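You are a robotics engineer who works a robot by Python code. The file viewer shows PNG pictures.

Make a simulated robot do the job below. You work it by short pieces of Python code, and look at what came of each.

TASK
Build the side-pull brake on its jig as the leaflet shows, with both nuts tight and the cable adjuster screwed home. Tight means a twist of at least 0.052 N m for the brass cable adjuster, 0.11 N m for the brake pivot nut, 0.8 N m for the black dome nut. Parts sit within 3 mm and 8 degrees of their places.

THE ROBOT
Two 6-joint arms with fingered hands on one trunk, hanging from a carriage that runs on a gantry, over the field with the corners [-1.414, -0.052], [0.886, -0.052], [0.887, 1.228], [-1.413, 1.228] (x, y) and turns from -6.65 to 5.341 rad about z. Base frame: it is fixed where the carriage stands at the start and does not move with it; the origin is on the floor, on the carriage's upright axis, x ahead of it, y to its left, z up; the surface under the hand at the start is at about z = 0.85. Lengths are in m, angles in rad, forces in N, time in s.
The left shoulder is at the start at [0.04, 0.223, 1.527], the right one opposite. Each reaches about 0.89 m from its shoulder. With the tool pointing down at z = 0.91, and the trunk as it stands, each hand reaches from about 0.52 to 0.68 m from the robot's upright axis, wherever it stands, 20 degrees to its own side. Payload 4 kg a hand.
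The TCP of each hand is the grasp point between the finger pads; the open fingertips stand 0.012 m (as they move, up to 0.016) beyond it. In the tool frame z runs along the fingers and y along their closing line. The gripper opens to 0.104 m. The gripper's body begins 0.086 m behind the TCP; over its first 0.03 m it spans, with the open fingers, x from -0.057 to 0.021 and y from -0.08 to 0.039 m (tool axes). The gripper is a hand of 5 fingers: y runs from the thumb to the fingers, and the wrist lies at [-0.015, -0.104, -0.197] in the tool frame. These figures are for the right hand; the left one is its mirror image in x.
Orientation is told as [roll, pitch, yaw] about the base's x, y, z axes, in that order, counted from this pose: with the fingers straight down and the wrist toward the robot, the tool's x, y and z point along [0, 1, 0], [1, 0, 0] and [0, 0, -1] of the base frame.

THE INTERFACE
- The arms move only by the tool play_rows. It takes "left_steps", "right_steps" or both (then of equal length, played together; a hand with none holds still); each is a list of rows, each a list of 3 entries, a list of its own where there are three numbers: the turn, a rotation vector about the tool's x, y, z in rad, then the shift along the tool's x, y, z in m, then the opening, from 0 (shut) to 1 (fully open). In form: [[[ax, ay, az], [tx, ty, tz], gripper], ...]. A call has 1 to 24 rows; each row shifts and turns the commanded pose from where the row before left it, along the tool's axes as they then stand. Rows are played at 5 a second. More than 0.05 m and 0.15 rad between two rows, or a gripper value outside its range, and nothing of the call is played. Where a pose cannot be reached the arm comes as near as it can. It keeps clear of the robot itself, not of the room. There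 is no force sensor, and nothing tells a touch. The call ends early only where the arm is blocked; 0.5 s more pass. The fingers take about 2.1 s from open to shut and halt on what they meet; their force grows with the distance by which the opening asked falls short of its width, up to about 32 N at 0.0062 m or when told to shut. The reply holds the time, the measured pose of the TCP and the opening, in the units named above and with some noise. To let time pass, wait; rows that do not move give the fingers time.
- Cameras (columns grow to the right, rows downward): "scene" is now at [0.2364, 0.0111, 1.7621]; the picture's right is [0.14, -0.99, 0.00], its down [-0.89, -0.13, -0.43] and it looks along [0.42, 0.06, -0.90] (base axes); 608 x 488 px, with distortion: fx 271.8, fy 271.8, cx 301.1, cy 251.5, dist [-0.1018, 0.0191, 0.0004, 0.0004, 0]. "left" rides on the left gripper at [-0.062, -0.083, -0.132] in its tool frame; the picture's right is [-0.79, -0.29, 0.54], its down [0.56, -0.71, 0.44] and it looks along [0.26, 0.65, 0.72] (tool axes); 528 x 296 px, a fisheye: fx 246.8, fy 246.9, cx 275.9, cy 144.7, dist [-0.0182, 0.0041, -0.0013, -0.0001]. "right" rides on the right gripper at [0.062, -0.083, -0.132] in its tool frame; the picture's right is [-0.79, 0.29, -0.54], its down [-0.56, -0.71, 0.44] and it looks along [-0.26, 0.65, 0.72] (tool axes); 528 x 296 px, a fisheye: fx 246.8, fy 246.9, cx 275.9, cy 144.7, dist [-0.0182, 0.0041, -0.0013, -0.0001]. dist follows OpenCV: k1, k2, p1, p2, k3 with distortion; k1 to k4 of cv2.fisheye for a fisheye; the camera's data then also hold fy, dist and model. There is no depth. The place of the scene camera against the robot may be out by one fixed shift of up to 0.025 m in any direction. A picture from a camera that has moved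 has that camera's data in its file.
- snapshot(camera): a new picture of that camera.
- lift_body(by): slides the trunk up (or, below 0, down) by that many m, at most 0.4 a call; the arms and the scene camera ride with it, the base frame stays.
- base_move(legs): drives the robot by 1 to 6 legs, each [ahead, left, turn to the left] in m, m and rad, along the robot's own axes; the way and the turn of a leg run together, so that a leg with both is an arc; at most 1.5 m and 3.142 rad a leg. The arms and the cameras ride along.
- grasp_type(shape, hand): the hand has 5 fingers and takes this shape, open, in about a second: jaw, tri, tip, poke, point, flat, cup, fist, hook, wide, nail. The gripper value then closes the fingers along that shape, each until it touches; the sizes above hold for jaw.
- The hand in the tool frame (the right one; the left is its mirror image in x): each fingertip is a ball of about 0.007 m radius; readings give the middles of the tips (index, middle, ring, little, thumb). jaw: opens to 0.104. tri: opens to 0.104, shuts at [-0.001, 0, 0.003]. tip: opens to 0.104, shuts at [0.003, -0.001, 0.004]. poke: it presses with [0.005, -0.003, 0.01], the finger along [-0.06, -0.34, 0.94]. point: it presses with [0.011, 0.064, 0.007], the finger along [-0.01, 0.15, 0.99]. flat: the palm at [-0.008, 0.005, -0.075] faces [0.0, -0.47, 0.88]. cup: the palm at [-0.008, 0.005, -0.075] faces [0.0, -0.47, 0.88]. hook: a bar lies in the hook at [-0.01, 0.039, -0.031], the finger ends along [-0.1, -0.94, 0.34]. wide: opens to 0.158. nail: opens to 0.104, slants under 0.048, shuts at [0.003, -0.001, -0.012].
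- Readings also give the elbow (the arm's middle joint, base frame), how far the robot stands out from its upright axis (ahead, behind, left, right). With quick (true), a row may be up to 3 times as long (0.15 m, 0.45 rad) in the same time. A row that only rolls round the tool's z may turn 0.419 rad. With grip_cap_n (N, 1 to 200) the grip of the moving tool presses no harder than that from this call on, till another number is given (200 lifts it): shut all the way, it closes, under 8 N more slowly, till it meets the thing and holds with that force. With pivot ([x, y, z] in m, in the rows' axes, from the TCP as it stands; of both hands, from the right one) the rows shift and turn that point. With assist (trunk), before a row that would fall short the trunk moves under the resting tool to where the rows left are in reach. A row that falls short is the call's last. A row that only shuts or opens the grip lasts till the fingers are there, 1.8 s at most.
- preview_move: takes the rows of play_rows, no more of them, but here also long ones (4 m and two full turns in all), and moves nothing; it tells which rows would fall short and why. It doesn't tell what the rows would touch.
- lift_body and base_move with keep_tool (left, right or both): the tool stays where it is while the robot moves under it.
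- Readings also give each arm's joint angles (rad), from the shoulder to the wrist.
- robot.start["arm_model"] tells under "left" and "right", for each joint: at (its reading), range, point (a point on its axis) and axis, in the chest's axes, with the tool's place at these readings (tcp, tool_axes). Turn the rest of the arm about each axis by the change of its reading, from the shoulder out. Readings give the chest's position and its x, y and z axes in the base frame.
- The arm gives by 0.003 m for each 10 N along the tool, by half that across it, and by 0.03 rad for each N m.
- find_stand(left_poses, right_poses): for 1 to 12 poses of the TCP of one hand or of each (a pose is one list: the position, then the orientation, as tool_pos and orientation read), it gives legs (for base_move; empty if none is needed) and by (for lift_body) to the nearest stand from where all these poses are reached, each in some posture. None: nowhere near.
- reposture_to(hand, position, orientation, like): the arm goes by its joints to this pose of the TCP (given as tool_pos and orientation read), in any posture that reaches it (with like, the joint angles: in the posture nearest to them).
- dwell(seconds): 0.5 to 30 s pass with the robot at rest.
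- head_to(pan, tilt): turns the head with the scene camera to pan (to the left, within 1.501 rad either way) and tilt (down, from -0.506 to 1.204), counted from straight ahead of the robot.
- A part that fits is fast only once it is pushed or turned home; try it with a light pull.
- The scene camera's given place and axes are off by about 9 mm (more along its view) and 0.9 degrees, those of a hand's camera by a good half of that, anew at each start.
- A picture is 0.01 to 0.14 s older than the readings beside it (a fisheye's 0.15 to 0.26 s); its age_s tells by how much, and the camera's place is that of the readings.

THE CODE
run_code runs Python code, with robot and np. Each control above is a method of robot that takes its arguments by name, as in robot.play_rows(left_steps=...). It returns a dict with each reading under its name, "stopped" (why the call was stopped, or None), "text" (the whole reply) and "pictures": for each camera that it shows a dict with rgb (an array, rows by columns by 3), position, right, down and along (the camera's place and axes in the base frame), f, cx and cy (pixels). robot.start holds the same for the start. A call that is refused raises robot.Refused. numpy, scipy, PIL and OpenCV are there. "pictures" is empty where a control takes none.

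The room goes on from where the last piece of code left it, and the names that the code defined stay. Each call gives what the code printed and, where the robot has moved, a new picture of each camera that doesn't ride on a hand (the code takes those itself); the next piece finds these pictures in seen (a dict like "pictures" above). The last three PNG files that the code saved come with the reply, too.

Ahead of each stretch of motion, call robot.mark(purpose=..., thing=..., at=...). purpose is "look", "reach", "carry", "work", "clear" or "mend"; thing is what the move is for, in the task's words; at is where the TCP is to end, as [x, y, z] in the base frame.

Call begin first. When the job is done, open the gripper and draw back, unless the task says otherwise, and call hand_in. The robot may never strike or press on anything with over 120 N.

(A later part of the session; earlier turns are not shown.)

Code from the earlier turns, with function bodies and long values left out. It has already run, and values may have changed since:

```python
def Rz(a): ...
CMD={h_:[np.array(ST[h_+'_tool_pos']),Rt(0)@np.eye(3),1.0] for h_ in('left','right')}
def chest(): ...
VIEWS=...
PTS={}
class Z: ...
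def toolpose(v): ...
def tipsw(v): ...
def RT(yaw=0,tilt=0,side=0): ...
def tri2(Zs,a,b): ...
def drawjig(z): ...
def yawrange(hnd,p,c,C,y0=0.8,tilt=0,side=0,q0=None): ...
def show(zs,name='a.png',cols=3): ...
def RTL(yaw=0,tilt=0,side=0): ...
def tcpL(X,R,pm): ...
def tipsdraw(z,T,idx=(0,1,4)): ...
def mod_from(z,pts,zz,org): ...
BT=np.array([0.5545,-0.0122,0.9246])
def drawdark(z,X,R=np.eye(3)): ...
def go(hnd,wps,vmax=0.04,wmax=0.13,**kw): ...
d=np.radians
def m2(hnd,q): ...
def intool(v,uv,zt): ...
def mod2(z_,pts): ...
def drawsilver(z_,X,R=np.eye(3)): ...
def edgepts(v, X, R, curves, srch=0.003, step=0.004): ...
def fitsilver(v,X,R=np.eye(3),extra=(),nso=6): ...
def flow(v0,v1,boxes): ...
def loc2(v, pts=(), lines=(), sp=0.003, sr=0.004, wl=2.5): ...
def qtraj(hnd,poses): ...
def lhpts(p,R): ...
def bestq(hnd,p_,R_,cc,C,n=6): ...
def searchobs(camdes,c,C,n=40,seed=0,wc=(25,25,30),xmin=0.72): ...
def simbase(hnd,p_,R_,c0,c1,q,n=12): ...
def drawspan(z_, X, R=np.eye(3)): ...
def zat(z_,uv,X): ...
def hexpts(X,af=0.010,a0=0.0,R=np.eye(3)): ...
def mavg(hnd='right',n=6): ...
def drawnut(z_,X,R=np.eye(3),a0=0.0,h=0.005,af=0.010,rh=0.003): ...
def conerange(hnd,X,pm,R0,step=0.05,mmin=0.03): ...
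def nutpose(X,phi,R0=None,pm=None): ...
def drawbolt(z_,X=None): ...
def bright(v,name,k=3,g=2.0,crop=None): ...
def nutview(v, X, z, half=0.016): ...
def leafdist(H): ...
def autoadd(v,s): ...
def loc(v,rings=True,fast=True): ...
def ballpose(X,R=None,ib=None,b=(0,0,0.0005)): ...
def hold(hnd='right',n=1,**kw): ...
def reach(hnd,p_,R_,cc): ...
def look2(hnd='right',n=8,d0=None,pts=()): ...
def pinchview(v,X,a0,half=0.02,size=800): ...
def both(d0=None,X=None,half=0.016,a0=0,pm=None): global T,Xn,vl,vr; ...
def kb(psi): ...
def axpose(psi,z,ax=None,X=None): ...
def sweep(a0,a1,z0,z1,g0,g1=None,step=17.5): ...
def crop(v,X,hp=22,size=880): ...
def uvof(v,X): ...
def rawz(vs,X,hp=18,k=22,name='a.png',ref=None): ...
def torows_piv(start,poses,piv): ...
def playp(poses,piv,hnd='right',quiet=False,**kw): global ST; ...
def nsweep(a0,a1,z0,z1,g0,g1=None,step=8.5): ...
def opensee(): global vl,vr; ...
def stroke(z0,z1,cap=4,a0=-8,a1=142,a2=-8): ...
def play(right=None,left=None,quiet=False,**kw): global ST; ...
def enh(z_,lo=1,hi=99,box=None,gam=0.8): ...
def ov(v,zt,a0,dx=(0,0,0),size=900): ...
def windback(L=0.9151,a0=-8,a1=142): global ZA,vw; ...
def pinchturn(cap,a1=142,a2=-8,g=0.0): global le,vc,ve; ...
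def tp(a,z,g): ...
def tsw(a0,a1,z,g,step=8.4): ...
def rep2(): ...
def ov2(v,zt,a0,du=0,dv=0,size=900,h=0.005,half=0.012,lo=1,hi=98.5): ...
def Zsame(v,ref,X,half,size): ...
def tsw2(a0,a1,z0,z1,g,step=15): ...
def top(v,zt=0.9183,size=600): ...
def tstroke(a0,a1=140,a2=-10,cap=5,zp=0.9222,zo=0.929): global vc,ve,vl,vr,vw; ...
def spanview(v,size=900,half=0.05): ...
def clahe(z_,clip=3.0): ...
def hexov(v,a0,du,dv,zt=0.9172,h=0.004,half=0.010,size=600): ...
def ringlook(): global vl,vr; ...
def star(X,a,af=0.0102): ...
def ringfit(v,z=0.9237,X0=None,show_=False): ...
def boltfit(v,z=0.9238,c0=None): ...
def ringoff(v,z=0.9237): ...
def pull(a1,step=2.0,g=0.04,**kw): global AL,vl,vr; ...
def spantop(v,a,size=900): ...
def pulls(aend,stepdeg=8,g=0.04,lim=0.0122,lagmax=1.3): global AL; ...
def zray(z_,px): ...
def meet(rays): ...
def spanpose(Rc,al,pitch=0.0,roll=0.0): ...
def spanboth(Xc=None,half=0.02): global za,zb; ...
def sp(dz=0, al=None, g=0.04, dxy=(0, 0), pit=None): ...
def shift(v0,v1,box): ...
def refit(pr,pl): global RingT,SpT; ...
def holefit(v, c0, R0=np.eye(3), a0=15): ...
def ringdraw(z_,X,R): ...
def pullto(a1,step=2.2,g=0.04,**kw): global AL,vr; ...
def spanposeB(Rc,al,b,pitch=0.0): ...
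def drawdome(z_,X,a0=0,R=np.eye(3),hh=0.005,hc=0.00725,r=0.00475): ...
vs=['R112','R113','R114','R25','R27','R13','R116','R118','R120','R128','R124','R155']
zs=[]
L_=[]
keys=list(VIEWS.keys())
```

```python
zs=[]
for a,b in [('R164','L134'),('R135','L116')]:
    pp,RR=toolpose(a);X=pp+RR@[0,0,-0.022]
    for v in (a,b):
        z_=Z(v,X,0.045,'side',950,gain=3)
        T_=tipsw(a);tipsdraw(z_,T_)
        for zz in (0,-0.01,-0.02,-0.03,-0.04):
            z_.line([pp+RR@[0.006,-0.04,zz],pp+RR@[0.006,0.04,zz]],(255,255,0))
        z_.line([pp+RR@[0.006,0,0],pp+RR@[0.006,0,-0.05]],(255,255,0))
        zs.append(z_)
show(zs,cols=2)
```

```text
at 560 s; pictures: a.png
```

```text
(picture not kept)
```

```python
zs=[]
for v in ['R116','R117','R118','R119','R120','R121','R122','R123','R124','R125','R126','R127']:
    pp,RR=toolpose(v);X=pp+RR@[0.003,-0.003,-0.008]
    z_=Z(v,X,0.02,'side',490);tipsdraw(z_,tipsw(v),(0,4));zs.append(z_)
    print(v,VIEWS[v][1]['cmd'][0].round(4),(VIEWS[v][1]['tips'][[0,4]]*1000).round(1).tolist())
show(zs,cols=4)
```

```text
R116 [ 0.4458 -0.0355  0.8513] [[7.0, 16.5, -11.7], [-0.1, -18.0, -13.8]]
R117 [ 0.4458 -0.0355  0.8513] [[6.0, 7.2, -11.6], [-0.1, -14.5, -13.8]]
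R118 [ 0.4428 -0.0195  0.8518] [[6.7, 5.4, -10.8], [-0.1, -14.5, -13.8]]
R119 [ 0.4428 -0.0195  0.8598] [[6.7, 5.4, -10.8], [0.4, -13.4, -12.3]]
R120 [0.4483 0.012  0.8703] [[6.5, 6.1, -11.0], [-0.9, -11.5, -13.4]]
R121 [0.448  0.0117 0.8653] [[6.5, 6.1, -11.0], [-0.9, -11.5, -13.4]]
R122 [0.448  0.0117 0.8773] [[6.8, 14.4, -11.9], [0.7, -16.3, -13.1]]
R123 [0.4495 0.0066 0.8768] [[6.9, 19.9, 3.6], [0.3, -20.0, 2.8]]
R124 [0.4498 0.0066 0.8718] [[6.1, 6.1, 4.6], [-0.1, -8.8, 2.1]]
R125 [0.4498 0.0066 0.8718] [[6.5, 17.0, 4.1], [0.4, -20.5, 3.3]]
R126 [0.4501 0.0063 0.8752] [[6.8, 9.6, 2.7], [0.3, -10.8, 2.2]]
R127 [0.4501 0.0063 0.8782] [[6.8, 9.6, 2.7], [0.3, -10.8, 2.2]]
at 560 s; pictures: a.png
```

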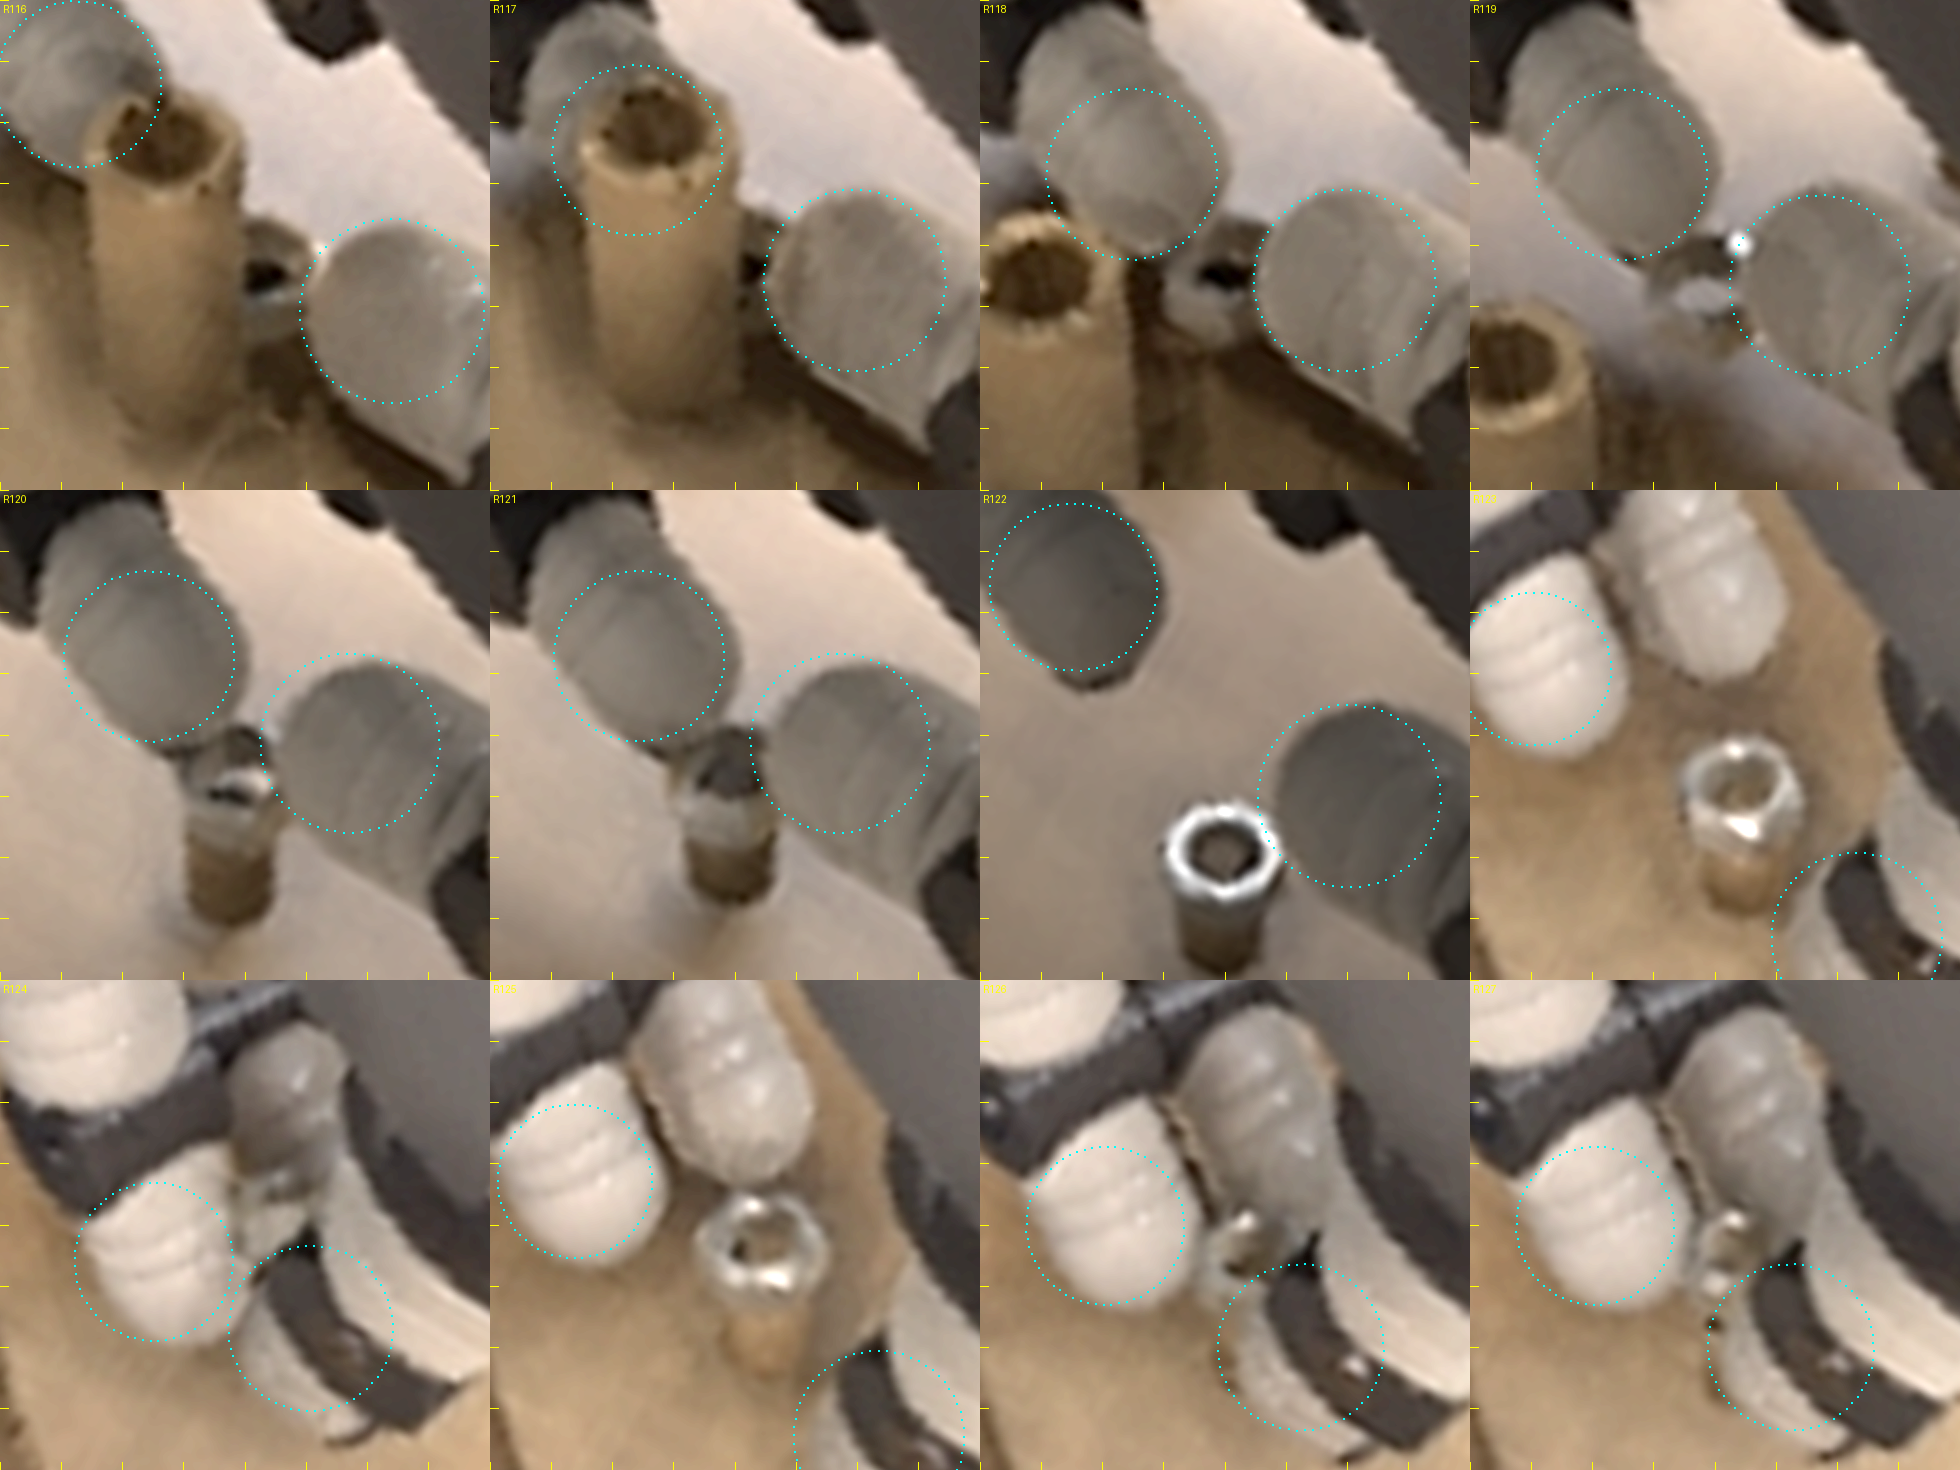

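```python
zs=[]
for v in ['L112','L113','L114','L115','L118','L121','L123','L129','L132','L134','L137','L169']:
    z_=Zsame(v,'L140',BT+[0,0,-0.003],0.016,490);z_.d.text((3,15),v,fill=(255,255,0))
    for zz in (0.913,0.917,0.921,0.925,0.929): z_.line([[BT[0],BT[1]-0.012,zz],[BT[0],BT[1]-0.007,zz]],(255,0,0))
    zs.append(z_);print(v,VIEWS[v][1]['position'].round(4))
show(zs,cols=4)
```

```text
L112 [0.8459 0.0668 1.0016]
L113 [0.8459 0.0668 1.0016]
L114 [0.8459 0.0668 1.0016]
L115 [0.8459 0.0668 1.0016]
L118 [0.8461 0.0675 1.0019]
L121 [0.8461 0.0675 1.0019]
L123 [0.8461 0.0675 1.002 ]
L129 [0.8462 0.0675 1.0019]
L132 [0.8455 0.0674 1.0013]
L134 [0.8455 0.0673 1.0013]
L137 [0.8455 0.0673 1.0012]
L169 [0.8449 0.0668 1.002 ]
at 560 s; pictures: a.png
```

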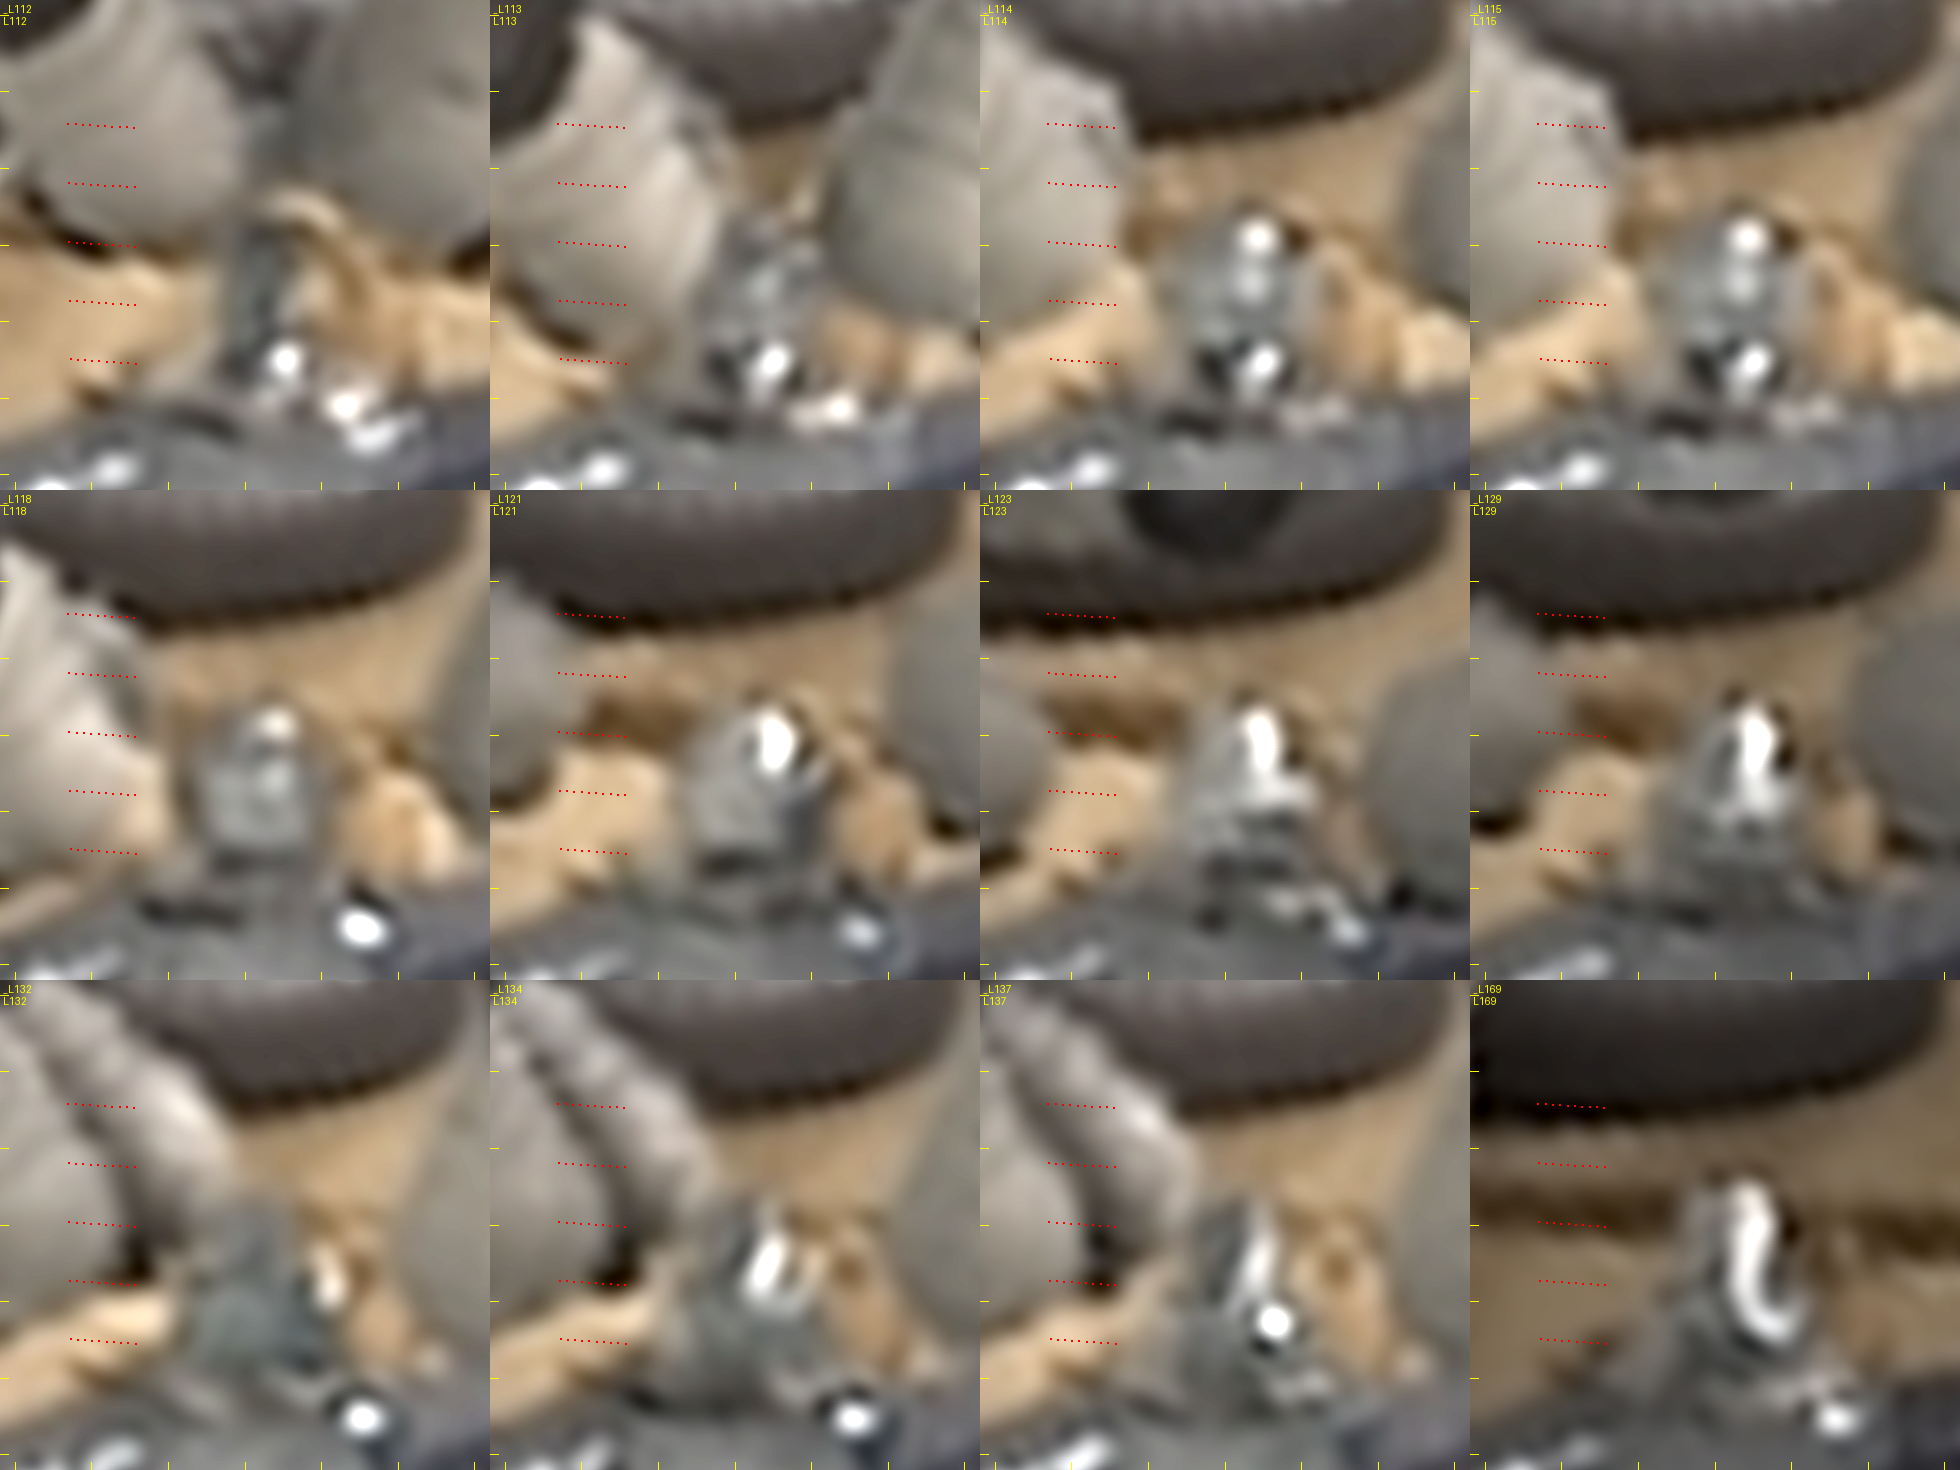

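```python
DNB=np.array([0.4902,0.0577,0.8535])   # dome nut base centre
RD=RT(d(-7),d(2),d(12));PMN=np.array([0.0035,-0.001,-0.0125])
BD=np.array([0.003,-0.0005,-0.001])
def dpose(X,R=None,pm=None,b=None):
    R=RD if R is None else R
    return np.array(X)-R@(PMN if pm is None else pm)-(BD if b is None else b),R
c,C=chest()
print(RD)
for X in [DNB+[0,0,0.009],DNB+[-0.01,0,0.05],BT+[0,0,0.012]]:
    for yw in (0,20,40):
        p_,R_=dpose(X,Rz(d(yw))@RD);print(X,yw,reach('right',p_,R_,c))
print(PTS.keys())
```

```text
[[ 0.9725 -0.1187  0.2004]
 [-0.1085 -0.9922 -0.0615]
 [ 0.2062  0.0381 -0.9778]]
[0.4902 0.0577 0.8625] 0 (np.float64(0.0), np.float64(0.38), np.float64(1.53))
[0.4902 0.0577 0.8625] 20 (np.float64(0.0), np.float64(0.51), np.float64(1.54))
[0.4902 0.0577 0.8625] 40 (np.float64(0.0), np.float64(0.58), np.float64(1.46))
[0.4802 0.0577 0.9035] 0 (np.float64(0.0), np.float64(0.43), np.float64(1.69))
[0.4802 0.0577 0.9035] 20 (np.float64(0.0), np.float64(0.57), np.float64(1.7))
[0.4802 0.0577 0.9035] 40 (np.float64(0.0), np.float64(0.66), np.float64(1.64))
[ 0.5545 -0.0122  0.9366] 0 (np.float64(0.0), np.float64(0.21), np.float64(1.77))
[ 0.5545 -0.0122  0.9366] 20 (np.float64(0.0), np.float64(0.34), np.float64(1.78))
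[ 0.5545 -0.0122  0.9366] 40 (np.float64(0.0), np.float64(0.44), np.float64(1.73))
dict_keys(['hole', 'scr_bl', 'scr_br', 'scr_fl', 'scr_fr', 'washerB', 'ring', 'darkhole', 'silverhole', 'l1bot', 'bolt_top', 'washerL', 'rim', 'bolt_collar', 'spring_old'])
at 560 s; pictures: none, as the robot has not moved
```

```python
pD,_=dpose(DNB+[0,0,0.009])
robot.mark(purpose='reach',thing='black dome nut',at=pD.tolist())
p1,_=dpose(DNB+[-0.028,-0.006,0.078])
go('right',[([0.40,-0.085,0.922],None,0.2),(p1,RD,0.3)])
ST=robot.grasp_type(shape='nail',hand='right');CMD['right'][2]=1.0
p2,_=dpose(DNB+[-0.016,0,0.045])
go('right',[(p2,RD,0.24,0.006),(None,None,None),(None,None,None)])
vr=look2(n=12);print(ST['right_fingertips'],ST['right_width'])
z_=Z(vr,DNB+[0,0,0.006],0.02,'side',900,gain=4);drawdome(z_,DNB)
z2=Z(vr,DNB+[0,0,0.02],0.06,'side',900);tipsdraw(z2,tipsw(vr),(0,4))
show([z_,z2],cols=2)
```

```text
right t 561.0 cmd [0.4582 0.0508 0.9196] meas-cmd mm [ 4.9 -0.  -0.7] rot mrad [-6. -1. -0.] w 0.0317 chest z 1.5494 stopped None
right t 564.1 cmd [0.4702 0.0568 0.8866] meas-cmd mm [ 3.6 -2.5 -1.6] rot mrad [-6. -2.  2.] w 0.0283 chest z 1.5494 stopped None
R221 ['scr_br', 'scr_fl', 'scr_fr'] delta [ 0.7  0.4  0.2 -0.9 -0.3 -1.7] tool-cmd [ 2.7 -2.1 -1.6] [-3.  -2.9  1.5]
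[[0.0077, 0.0173, -0.0115], [-0.0102, -0.0043, -0.0476], [-0.0265, -0.0072, -0.0547], [-0.0426, -0.0099, -0.0627], [0.0001, -0.0235, -0.0133]] 0.0283
at 564 s; pictures: scene, a.png
```

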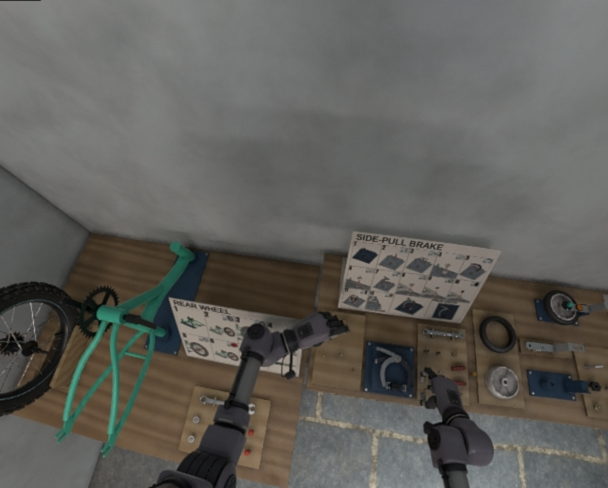

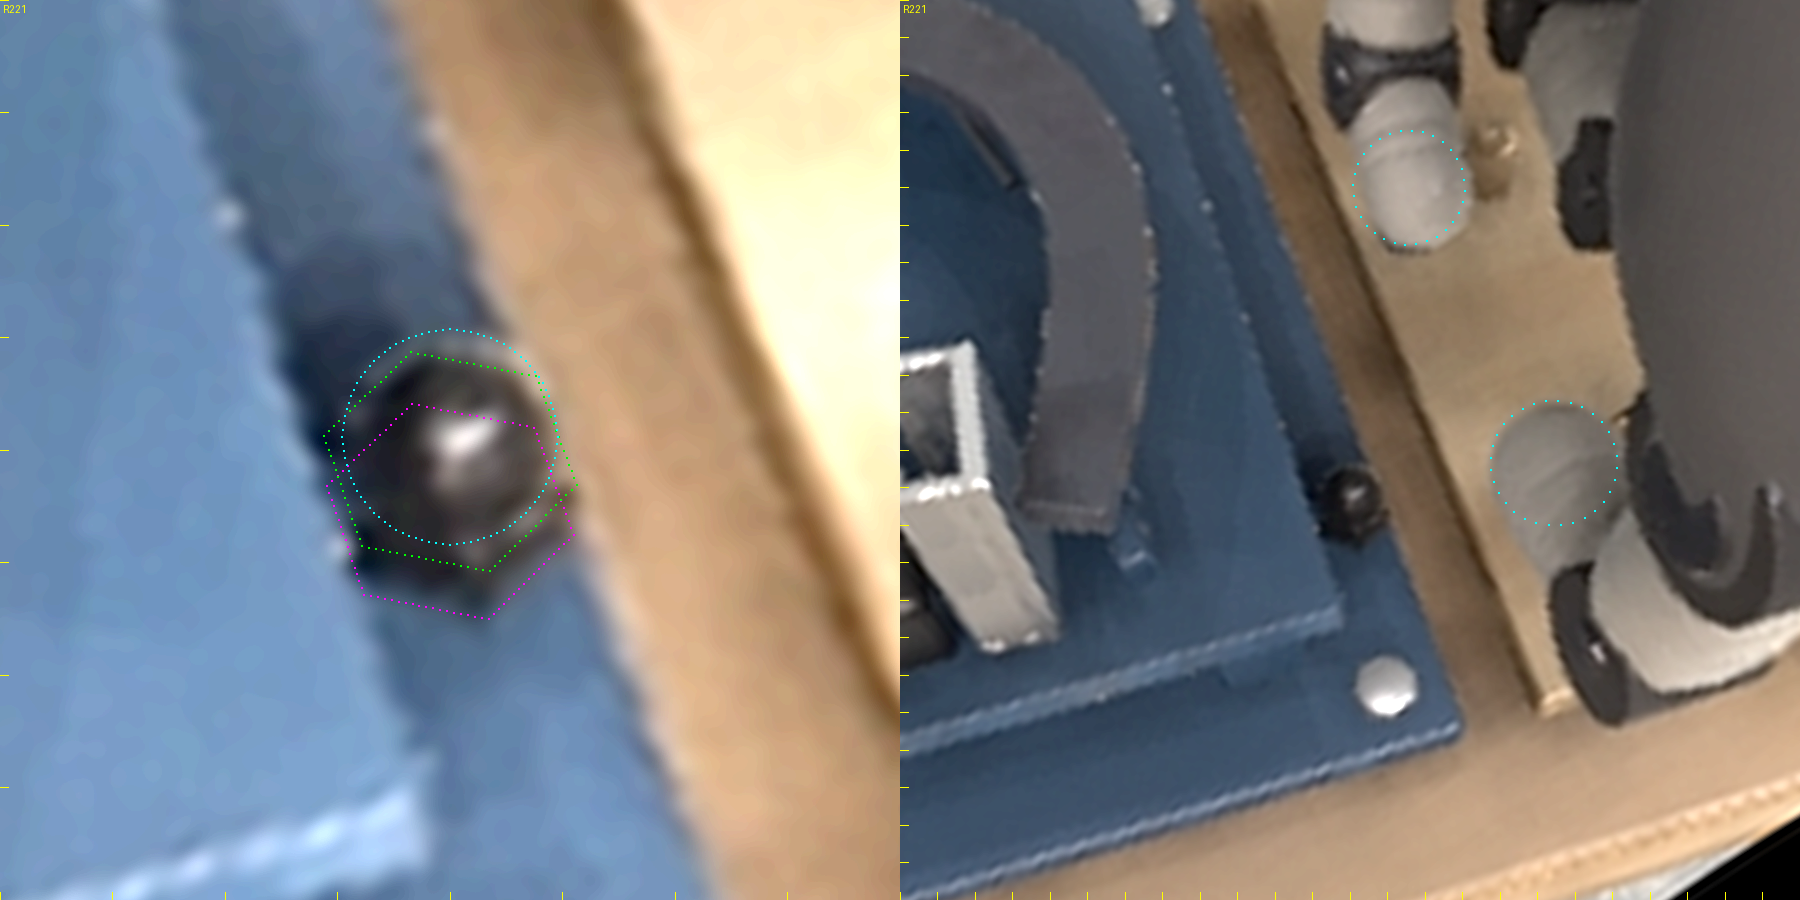

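```python
BD=np.array([0.0028,-0.0015,-0.0014])
pa,_=dpose(DNB+[-0.005,0,0.023]);pb,_=dpose(DNB+[-0.0005,0,0.0125])
go('right',[(pa,RD,0.21,0.008),(pb,RD,0.2,0.004),(None,None,None),(None,None,None)])
vr=look2(n=12,d0=vr);T=tipsw(vr);print(ST['right_fingertips'],ST['right_width']);print(T[[0,4]],T[[0,4]].mean(0)-DNB)
z_=Z(vr,DNB+[0,0,0.006],0.025,'side',900,gain=4)
z2=Z(vr,DNB+[0,0,0.006],0.025,'side',900,gain=4);drawdome(z2,DNB);tipsdraw(z2,T,(0,4));z2.line(T[[0,4]],(255,255,0));z2.line(T[[0,4]]*[1,1,0]+[0,0,DNB[2]+0.00725],(255,0,0));z2.dot(DNB+[0,0,0.00725])
show([z_,z2],cols=2)
```

```text
right t 566.0 cmd [0.4859 0.0578 0.8545] meas-cmd mm [ 3.4 -0.8 -1.8] rot mrad [-6. -2.  2.] w 0.0216 chest z 1.5494 stopped None
R222 ['scr_fl'] delta [ 0.6 -0.1  0.3  0.2 -0.3 -1. ] tool-cmd [ 2.8 -1.  -1.8] [-2.7 -1.6  1.3]
[[0.0073, 0.0174, -0.0117], [-0.0102, -0.0043, -0.0476], [-0.0265, -0.0072, -0.0547], [-0.0426, -0.0099, -0.0627], [-0.0004, -0.0192, -0.0132]] 0.0216
[[0.4913 0.0395 0.8664]
 [0.4878 0.0767 0.8647]] [-0.0006  0.0004  0.0121]
at 566 s; pictures: scene, a.png
```

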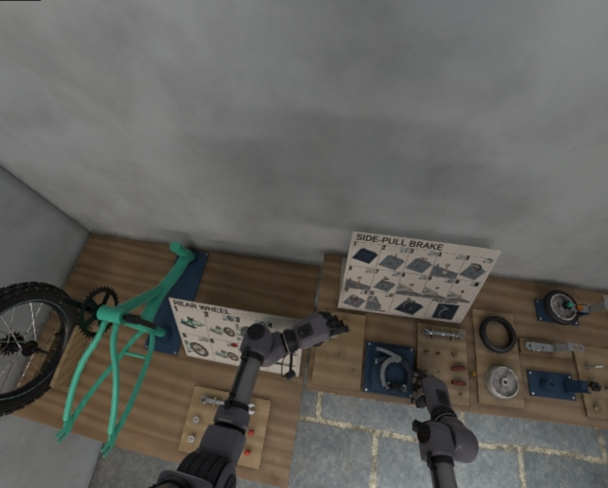

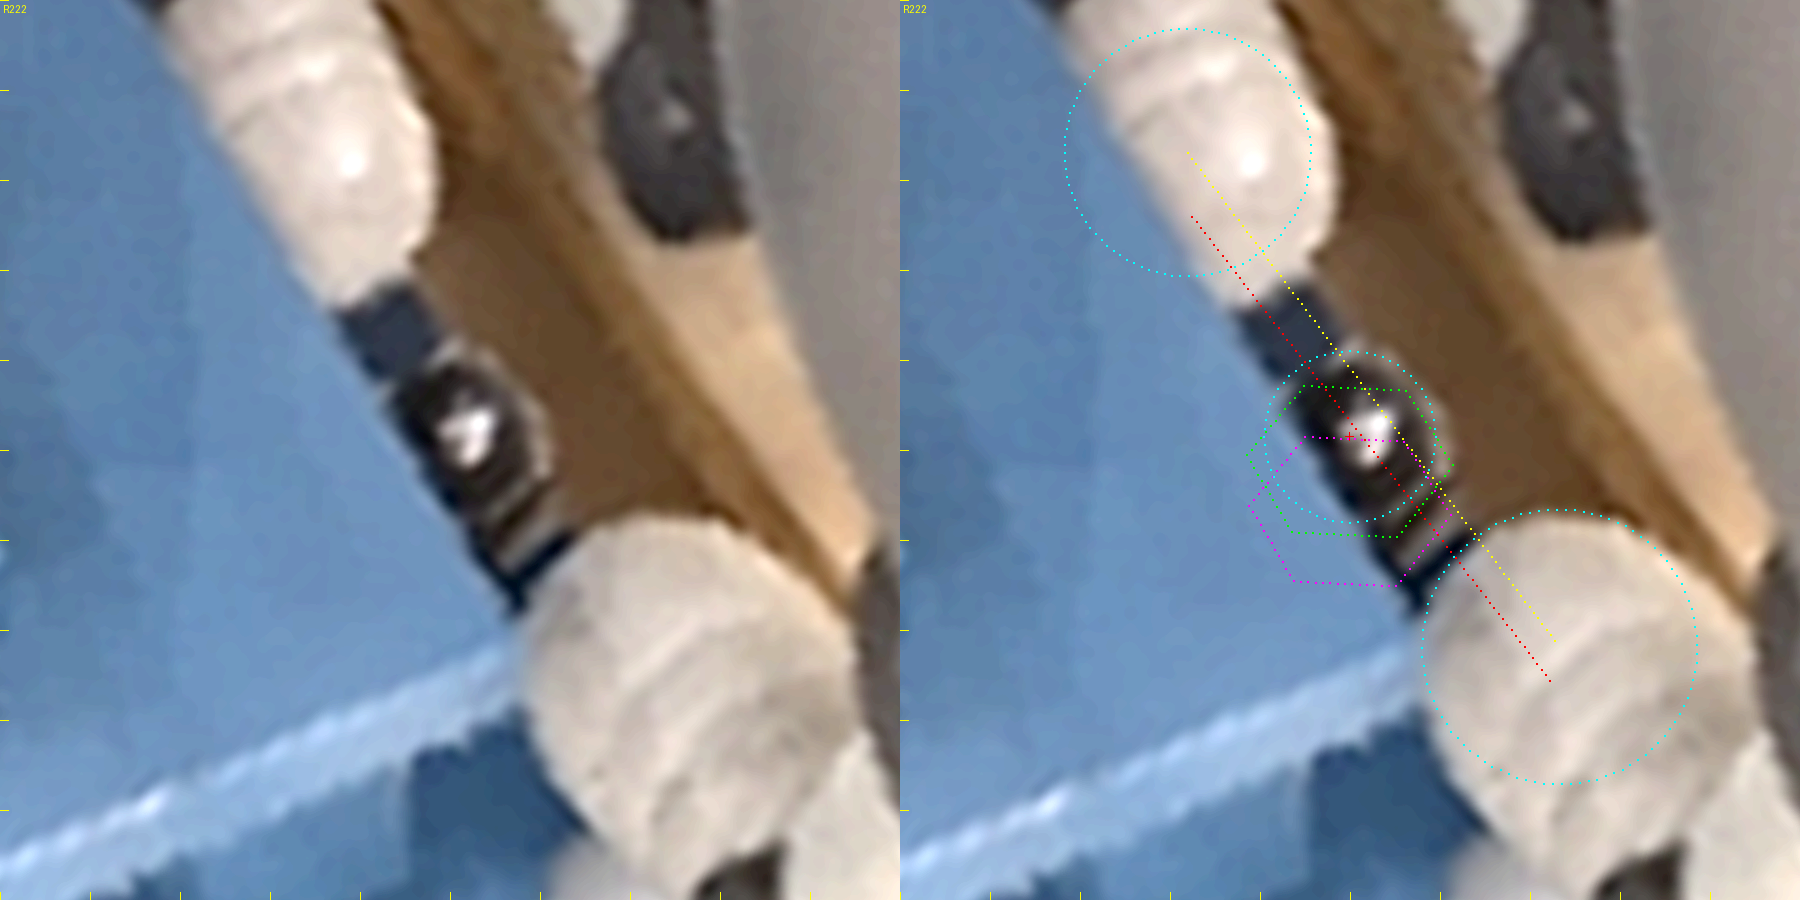

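```python
p0_=CMD['right'][0].copy()
pc=p0_+[0.0004,-0.001,-0.0038]
go('right',[(pc,RD,0.19,0.002),(None,None,None)],quiet=True);rep2()
go('right',[(None,None,0.0)],grip_cap_n=3,quiet=True);rep2();print(ST['right_width'],ST['time_s'])
vr=look2(n=6,d0=vr);T=tipsw(vr);print(T[[0,4]],T[[0,4]].mean(0)-DNB,np.linalg.norm(T[0]-T[4]))
z_=Z(vr,DNB+[0,0,0.006],0.025,'side',900,gain=4)
z2=Z(vr,DNB+[0,0,0.006],0.025,'side',900,gain=4);drawdome(z2,DNB);tipsdraw(z2,T,(0,4))
show([z_,z2],cols=2)
```

```text
pos [ 3.8 -1.3  0.7] rot [-2.7 -3.7 -0.4] [[0.0073, 0.0163, -0.0117], [-0.0102, -0.0043, -0.0476], [0.0008, -0.0173, -0.0143]]
  pos [ 3.8 -1.8  0.7] rot [-3.5 -3.8 -0.6] [[0.0071, 0.0074, -0.0118], [-0.0089, -0.0041, -0.0528], [0.0009, -0.0142, -0.013]]
0.0058 568.2
R223 ['scr_fl'] delta [ 0.6  0.4  0.1 -0.9 -0.6 -1.7] tool-cmd [ 2.9 -2.4 -1. ] [-2.9 -3.4 -0.4]
[[0.4928 0.0471 0.863 ]
 [0.4891 0.0693 0.862 ]] [0.0007 0.0005 0.009 ] 0.022504221826137445
at 568 s; pictures: scene, a.png
```

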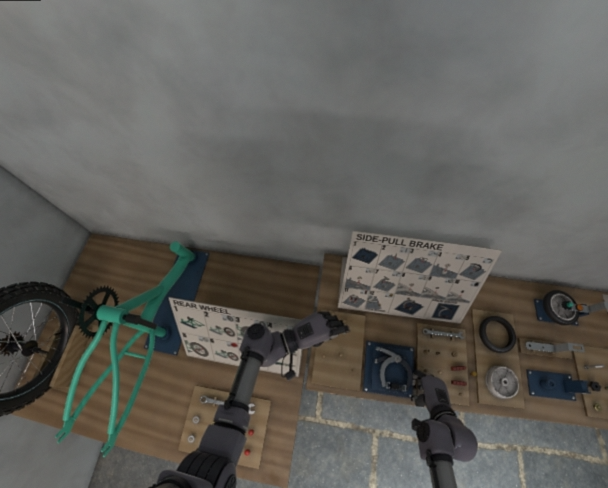

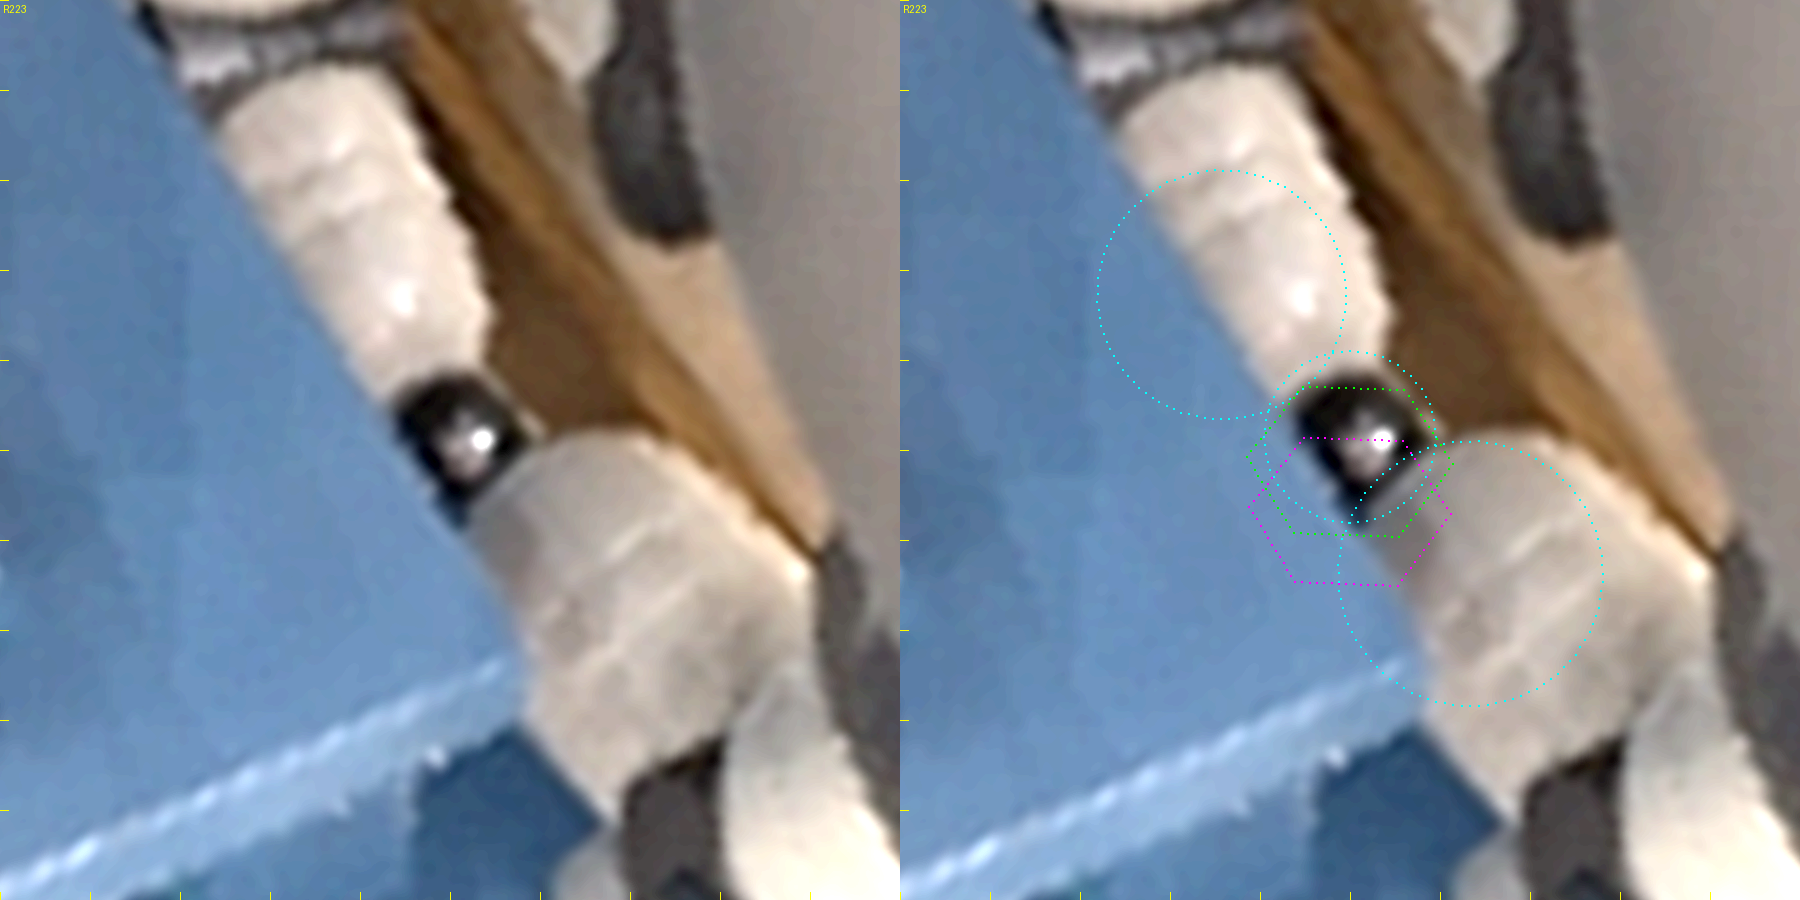

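```python
robot.mark(purpose='carry',thing='black dome nut',at=dpose(BT+[0,0,0.004])[0].tolist())
p0_=CMD['right'][0].copy();v0=vr
go('right',[(p0_+[-0.0005,0,0.0055],RD,0.0,0.003),(None,None,None),(None,None,None)],quiet=True);rep2();print(ST['right_width'],ST['time_s'])
vr=look2(n=6,d0=vr);T=tipsw(vr);print(T[[0,4]],T[[0,4]].mean(0)-DNB,np.linalg.norm(T[0]-T[4]))
def handview(v,X=(0.0035,-0.003,-0.011),half=0.02,size=900,gain=4):
    pp,RR=toolpose(v);return Z(v,pp+RR@np.array(X),half,'side',size,gain=gain)
show([handview(v0),handview(vr)],cols=2)
```

```text
pos [ 2.7 -1.1 -0.5] rot [-2.7 -2.1  1.8] [[0.0053, 0.0069, -0.0121], [-0.0089, -0.0041, -0.0528], [0.0013, -0.0144, -0.0124]]
0.0047 569.2
R224 ['scr_fl'] delta [ 0.2 -0.1  0.1 -0.1 -1.4 -0.8] tool-cmd [ 2.6 -2.5 -1.3] [-2.5 -2.2  1.9]
[[0.4903 0.0477 0.8681]
 [0.4888 0.0693 0.8667]] [-0.0007  0.0008  0.0139] 0.021674408873138873
at 569 s; pictures: scene, a.png
```

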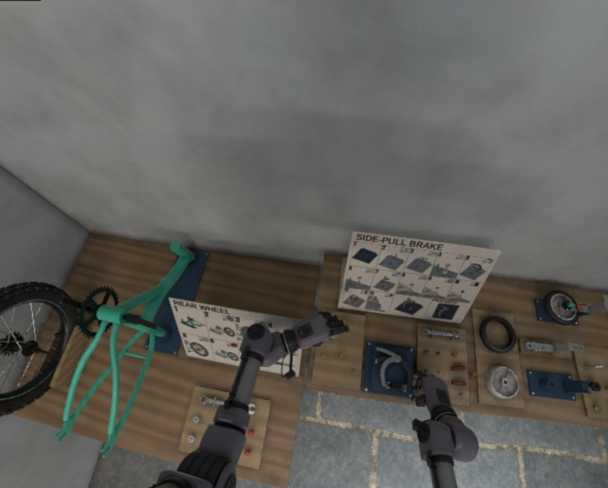

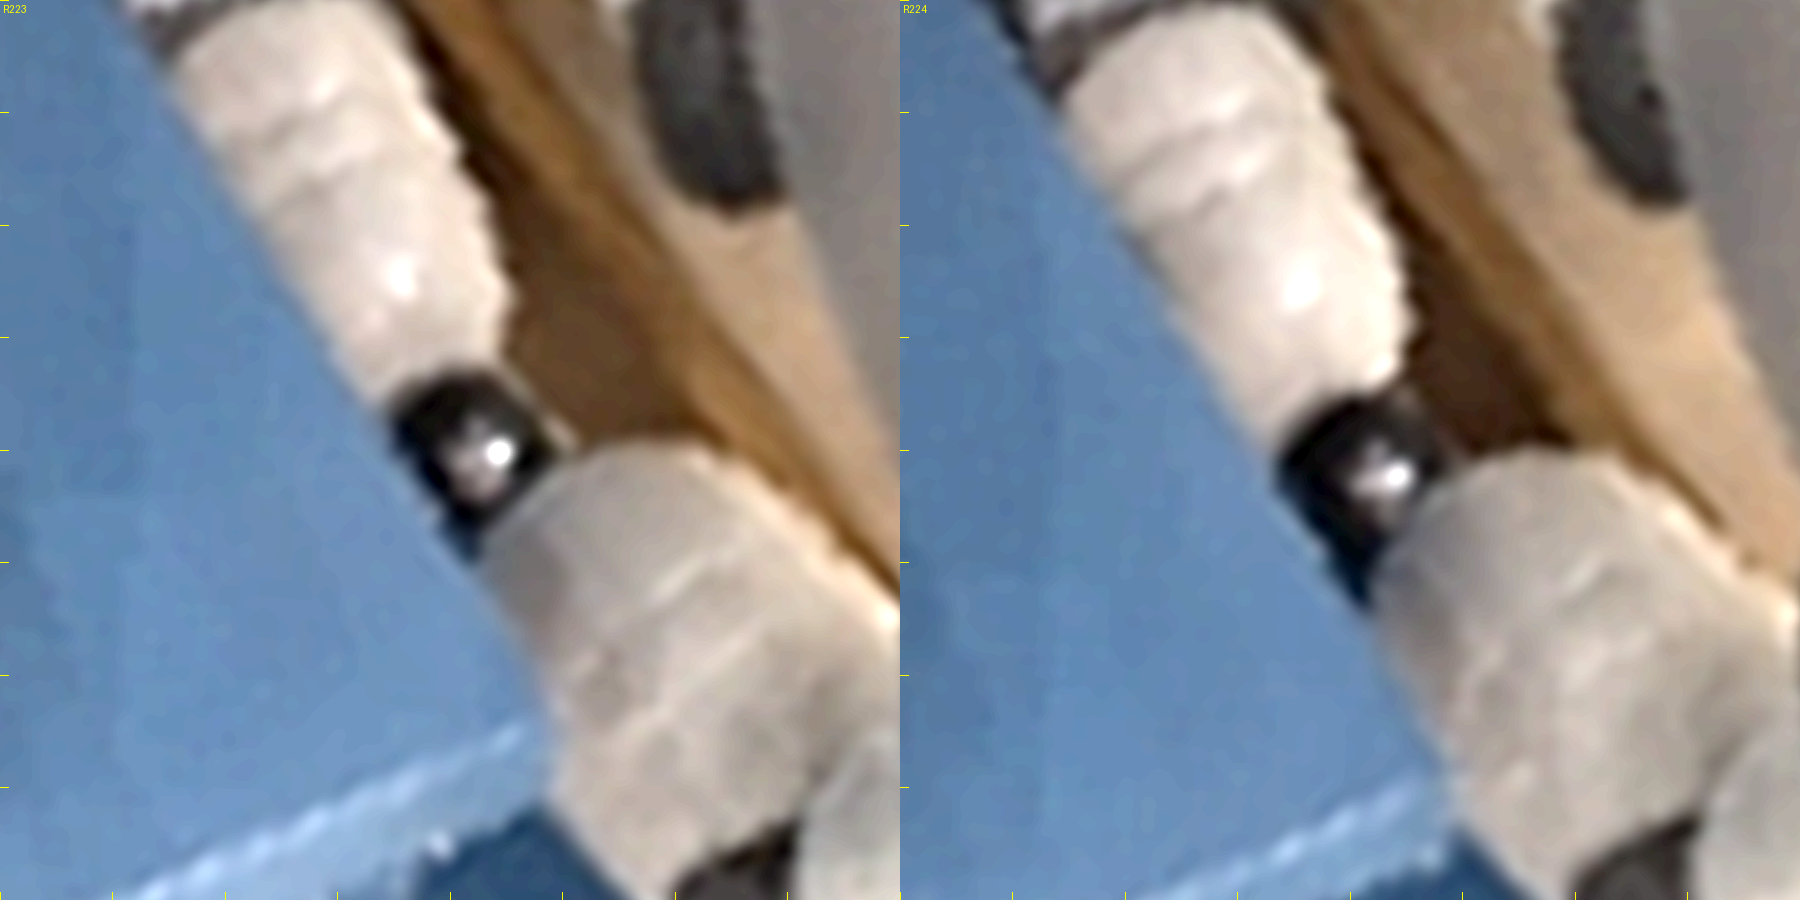

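```python
v1=vr
ST=robot.dwell(seconds=1.5);print(ST['right_width'],ST['time_s'],np.array(ST['right_fingertips'])[[0,4]])
vr=look2(n=6,d0=vr)
show([handview(v1,half=0.014),handview(vr,half=0.014)],cols=2)
```

```text
0.0047 570.7 [[ 0.0053  0.0069 -0.0121]
 [ 0.0013 -0.0144 -0.0124]]
R225 ['scr_fl'] delta [ 0.3 -0.1  0.1 -0.1 -1.3 -0.8] tool-cmd [ 2.7 -2.4 -1.3] [-2.6 -2.3  2. ]
at 571 s; pictures: scene, a.png
```

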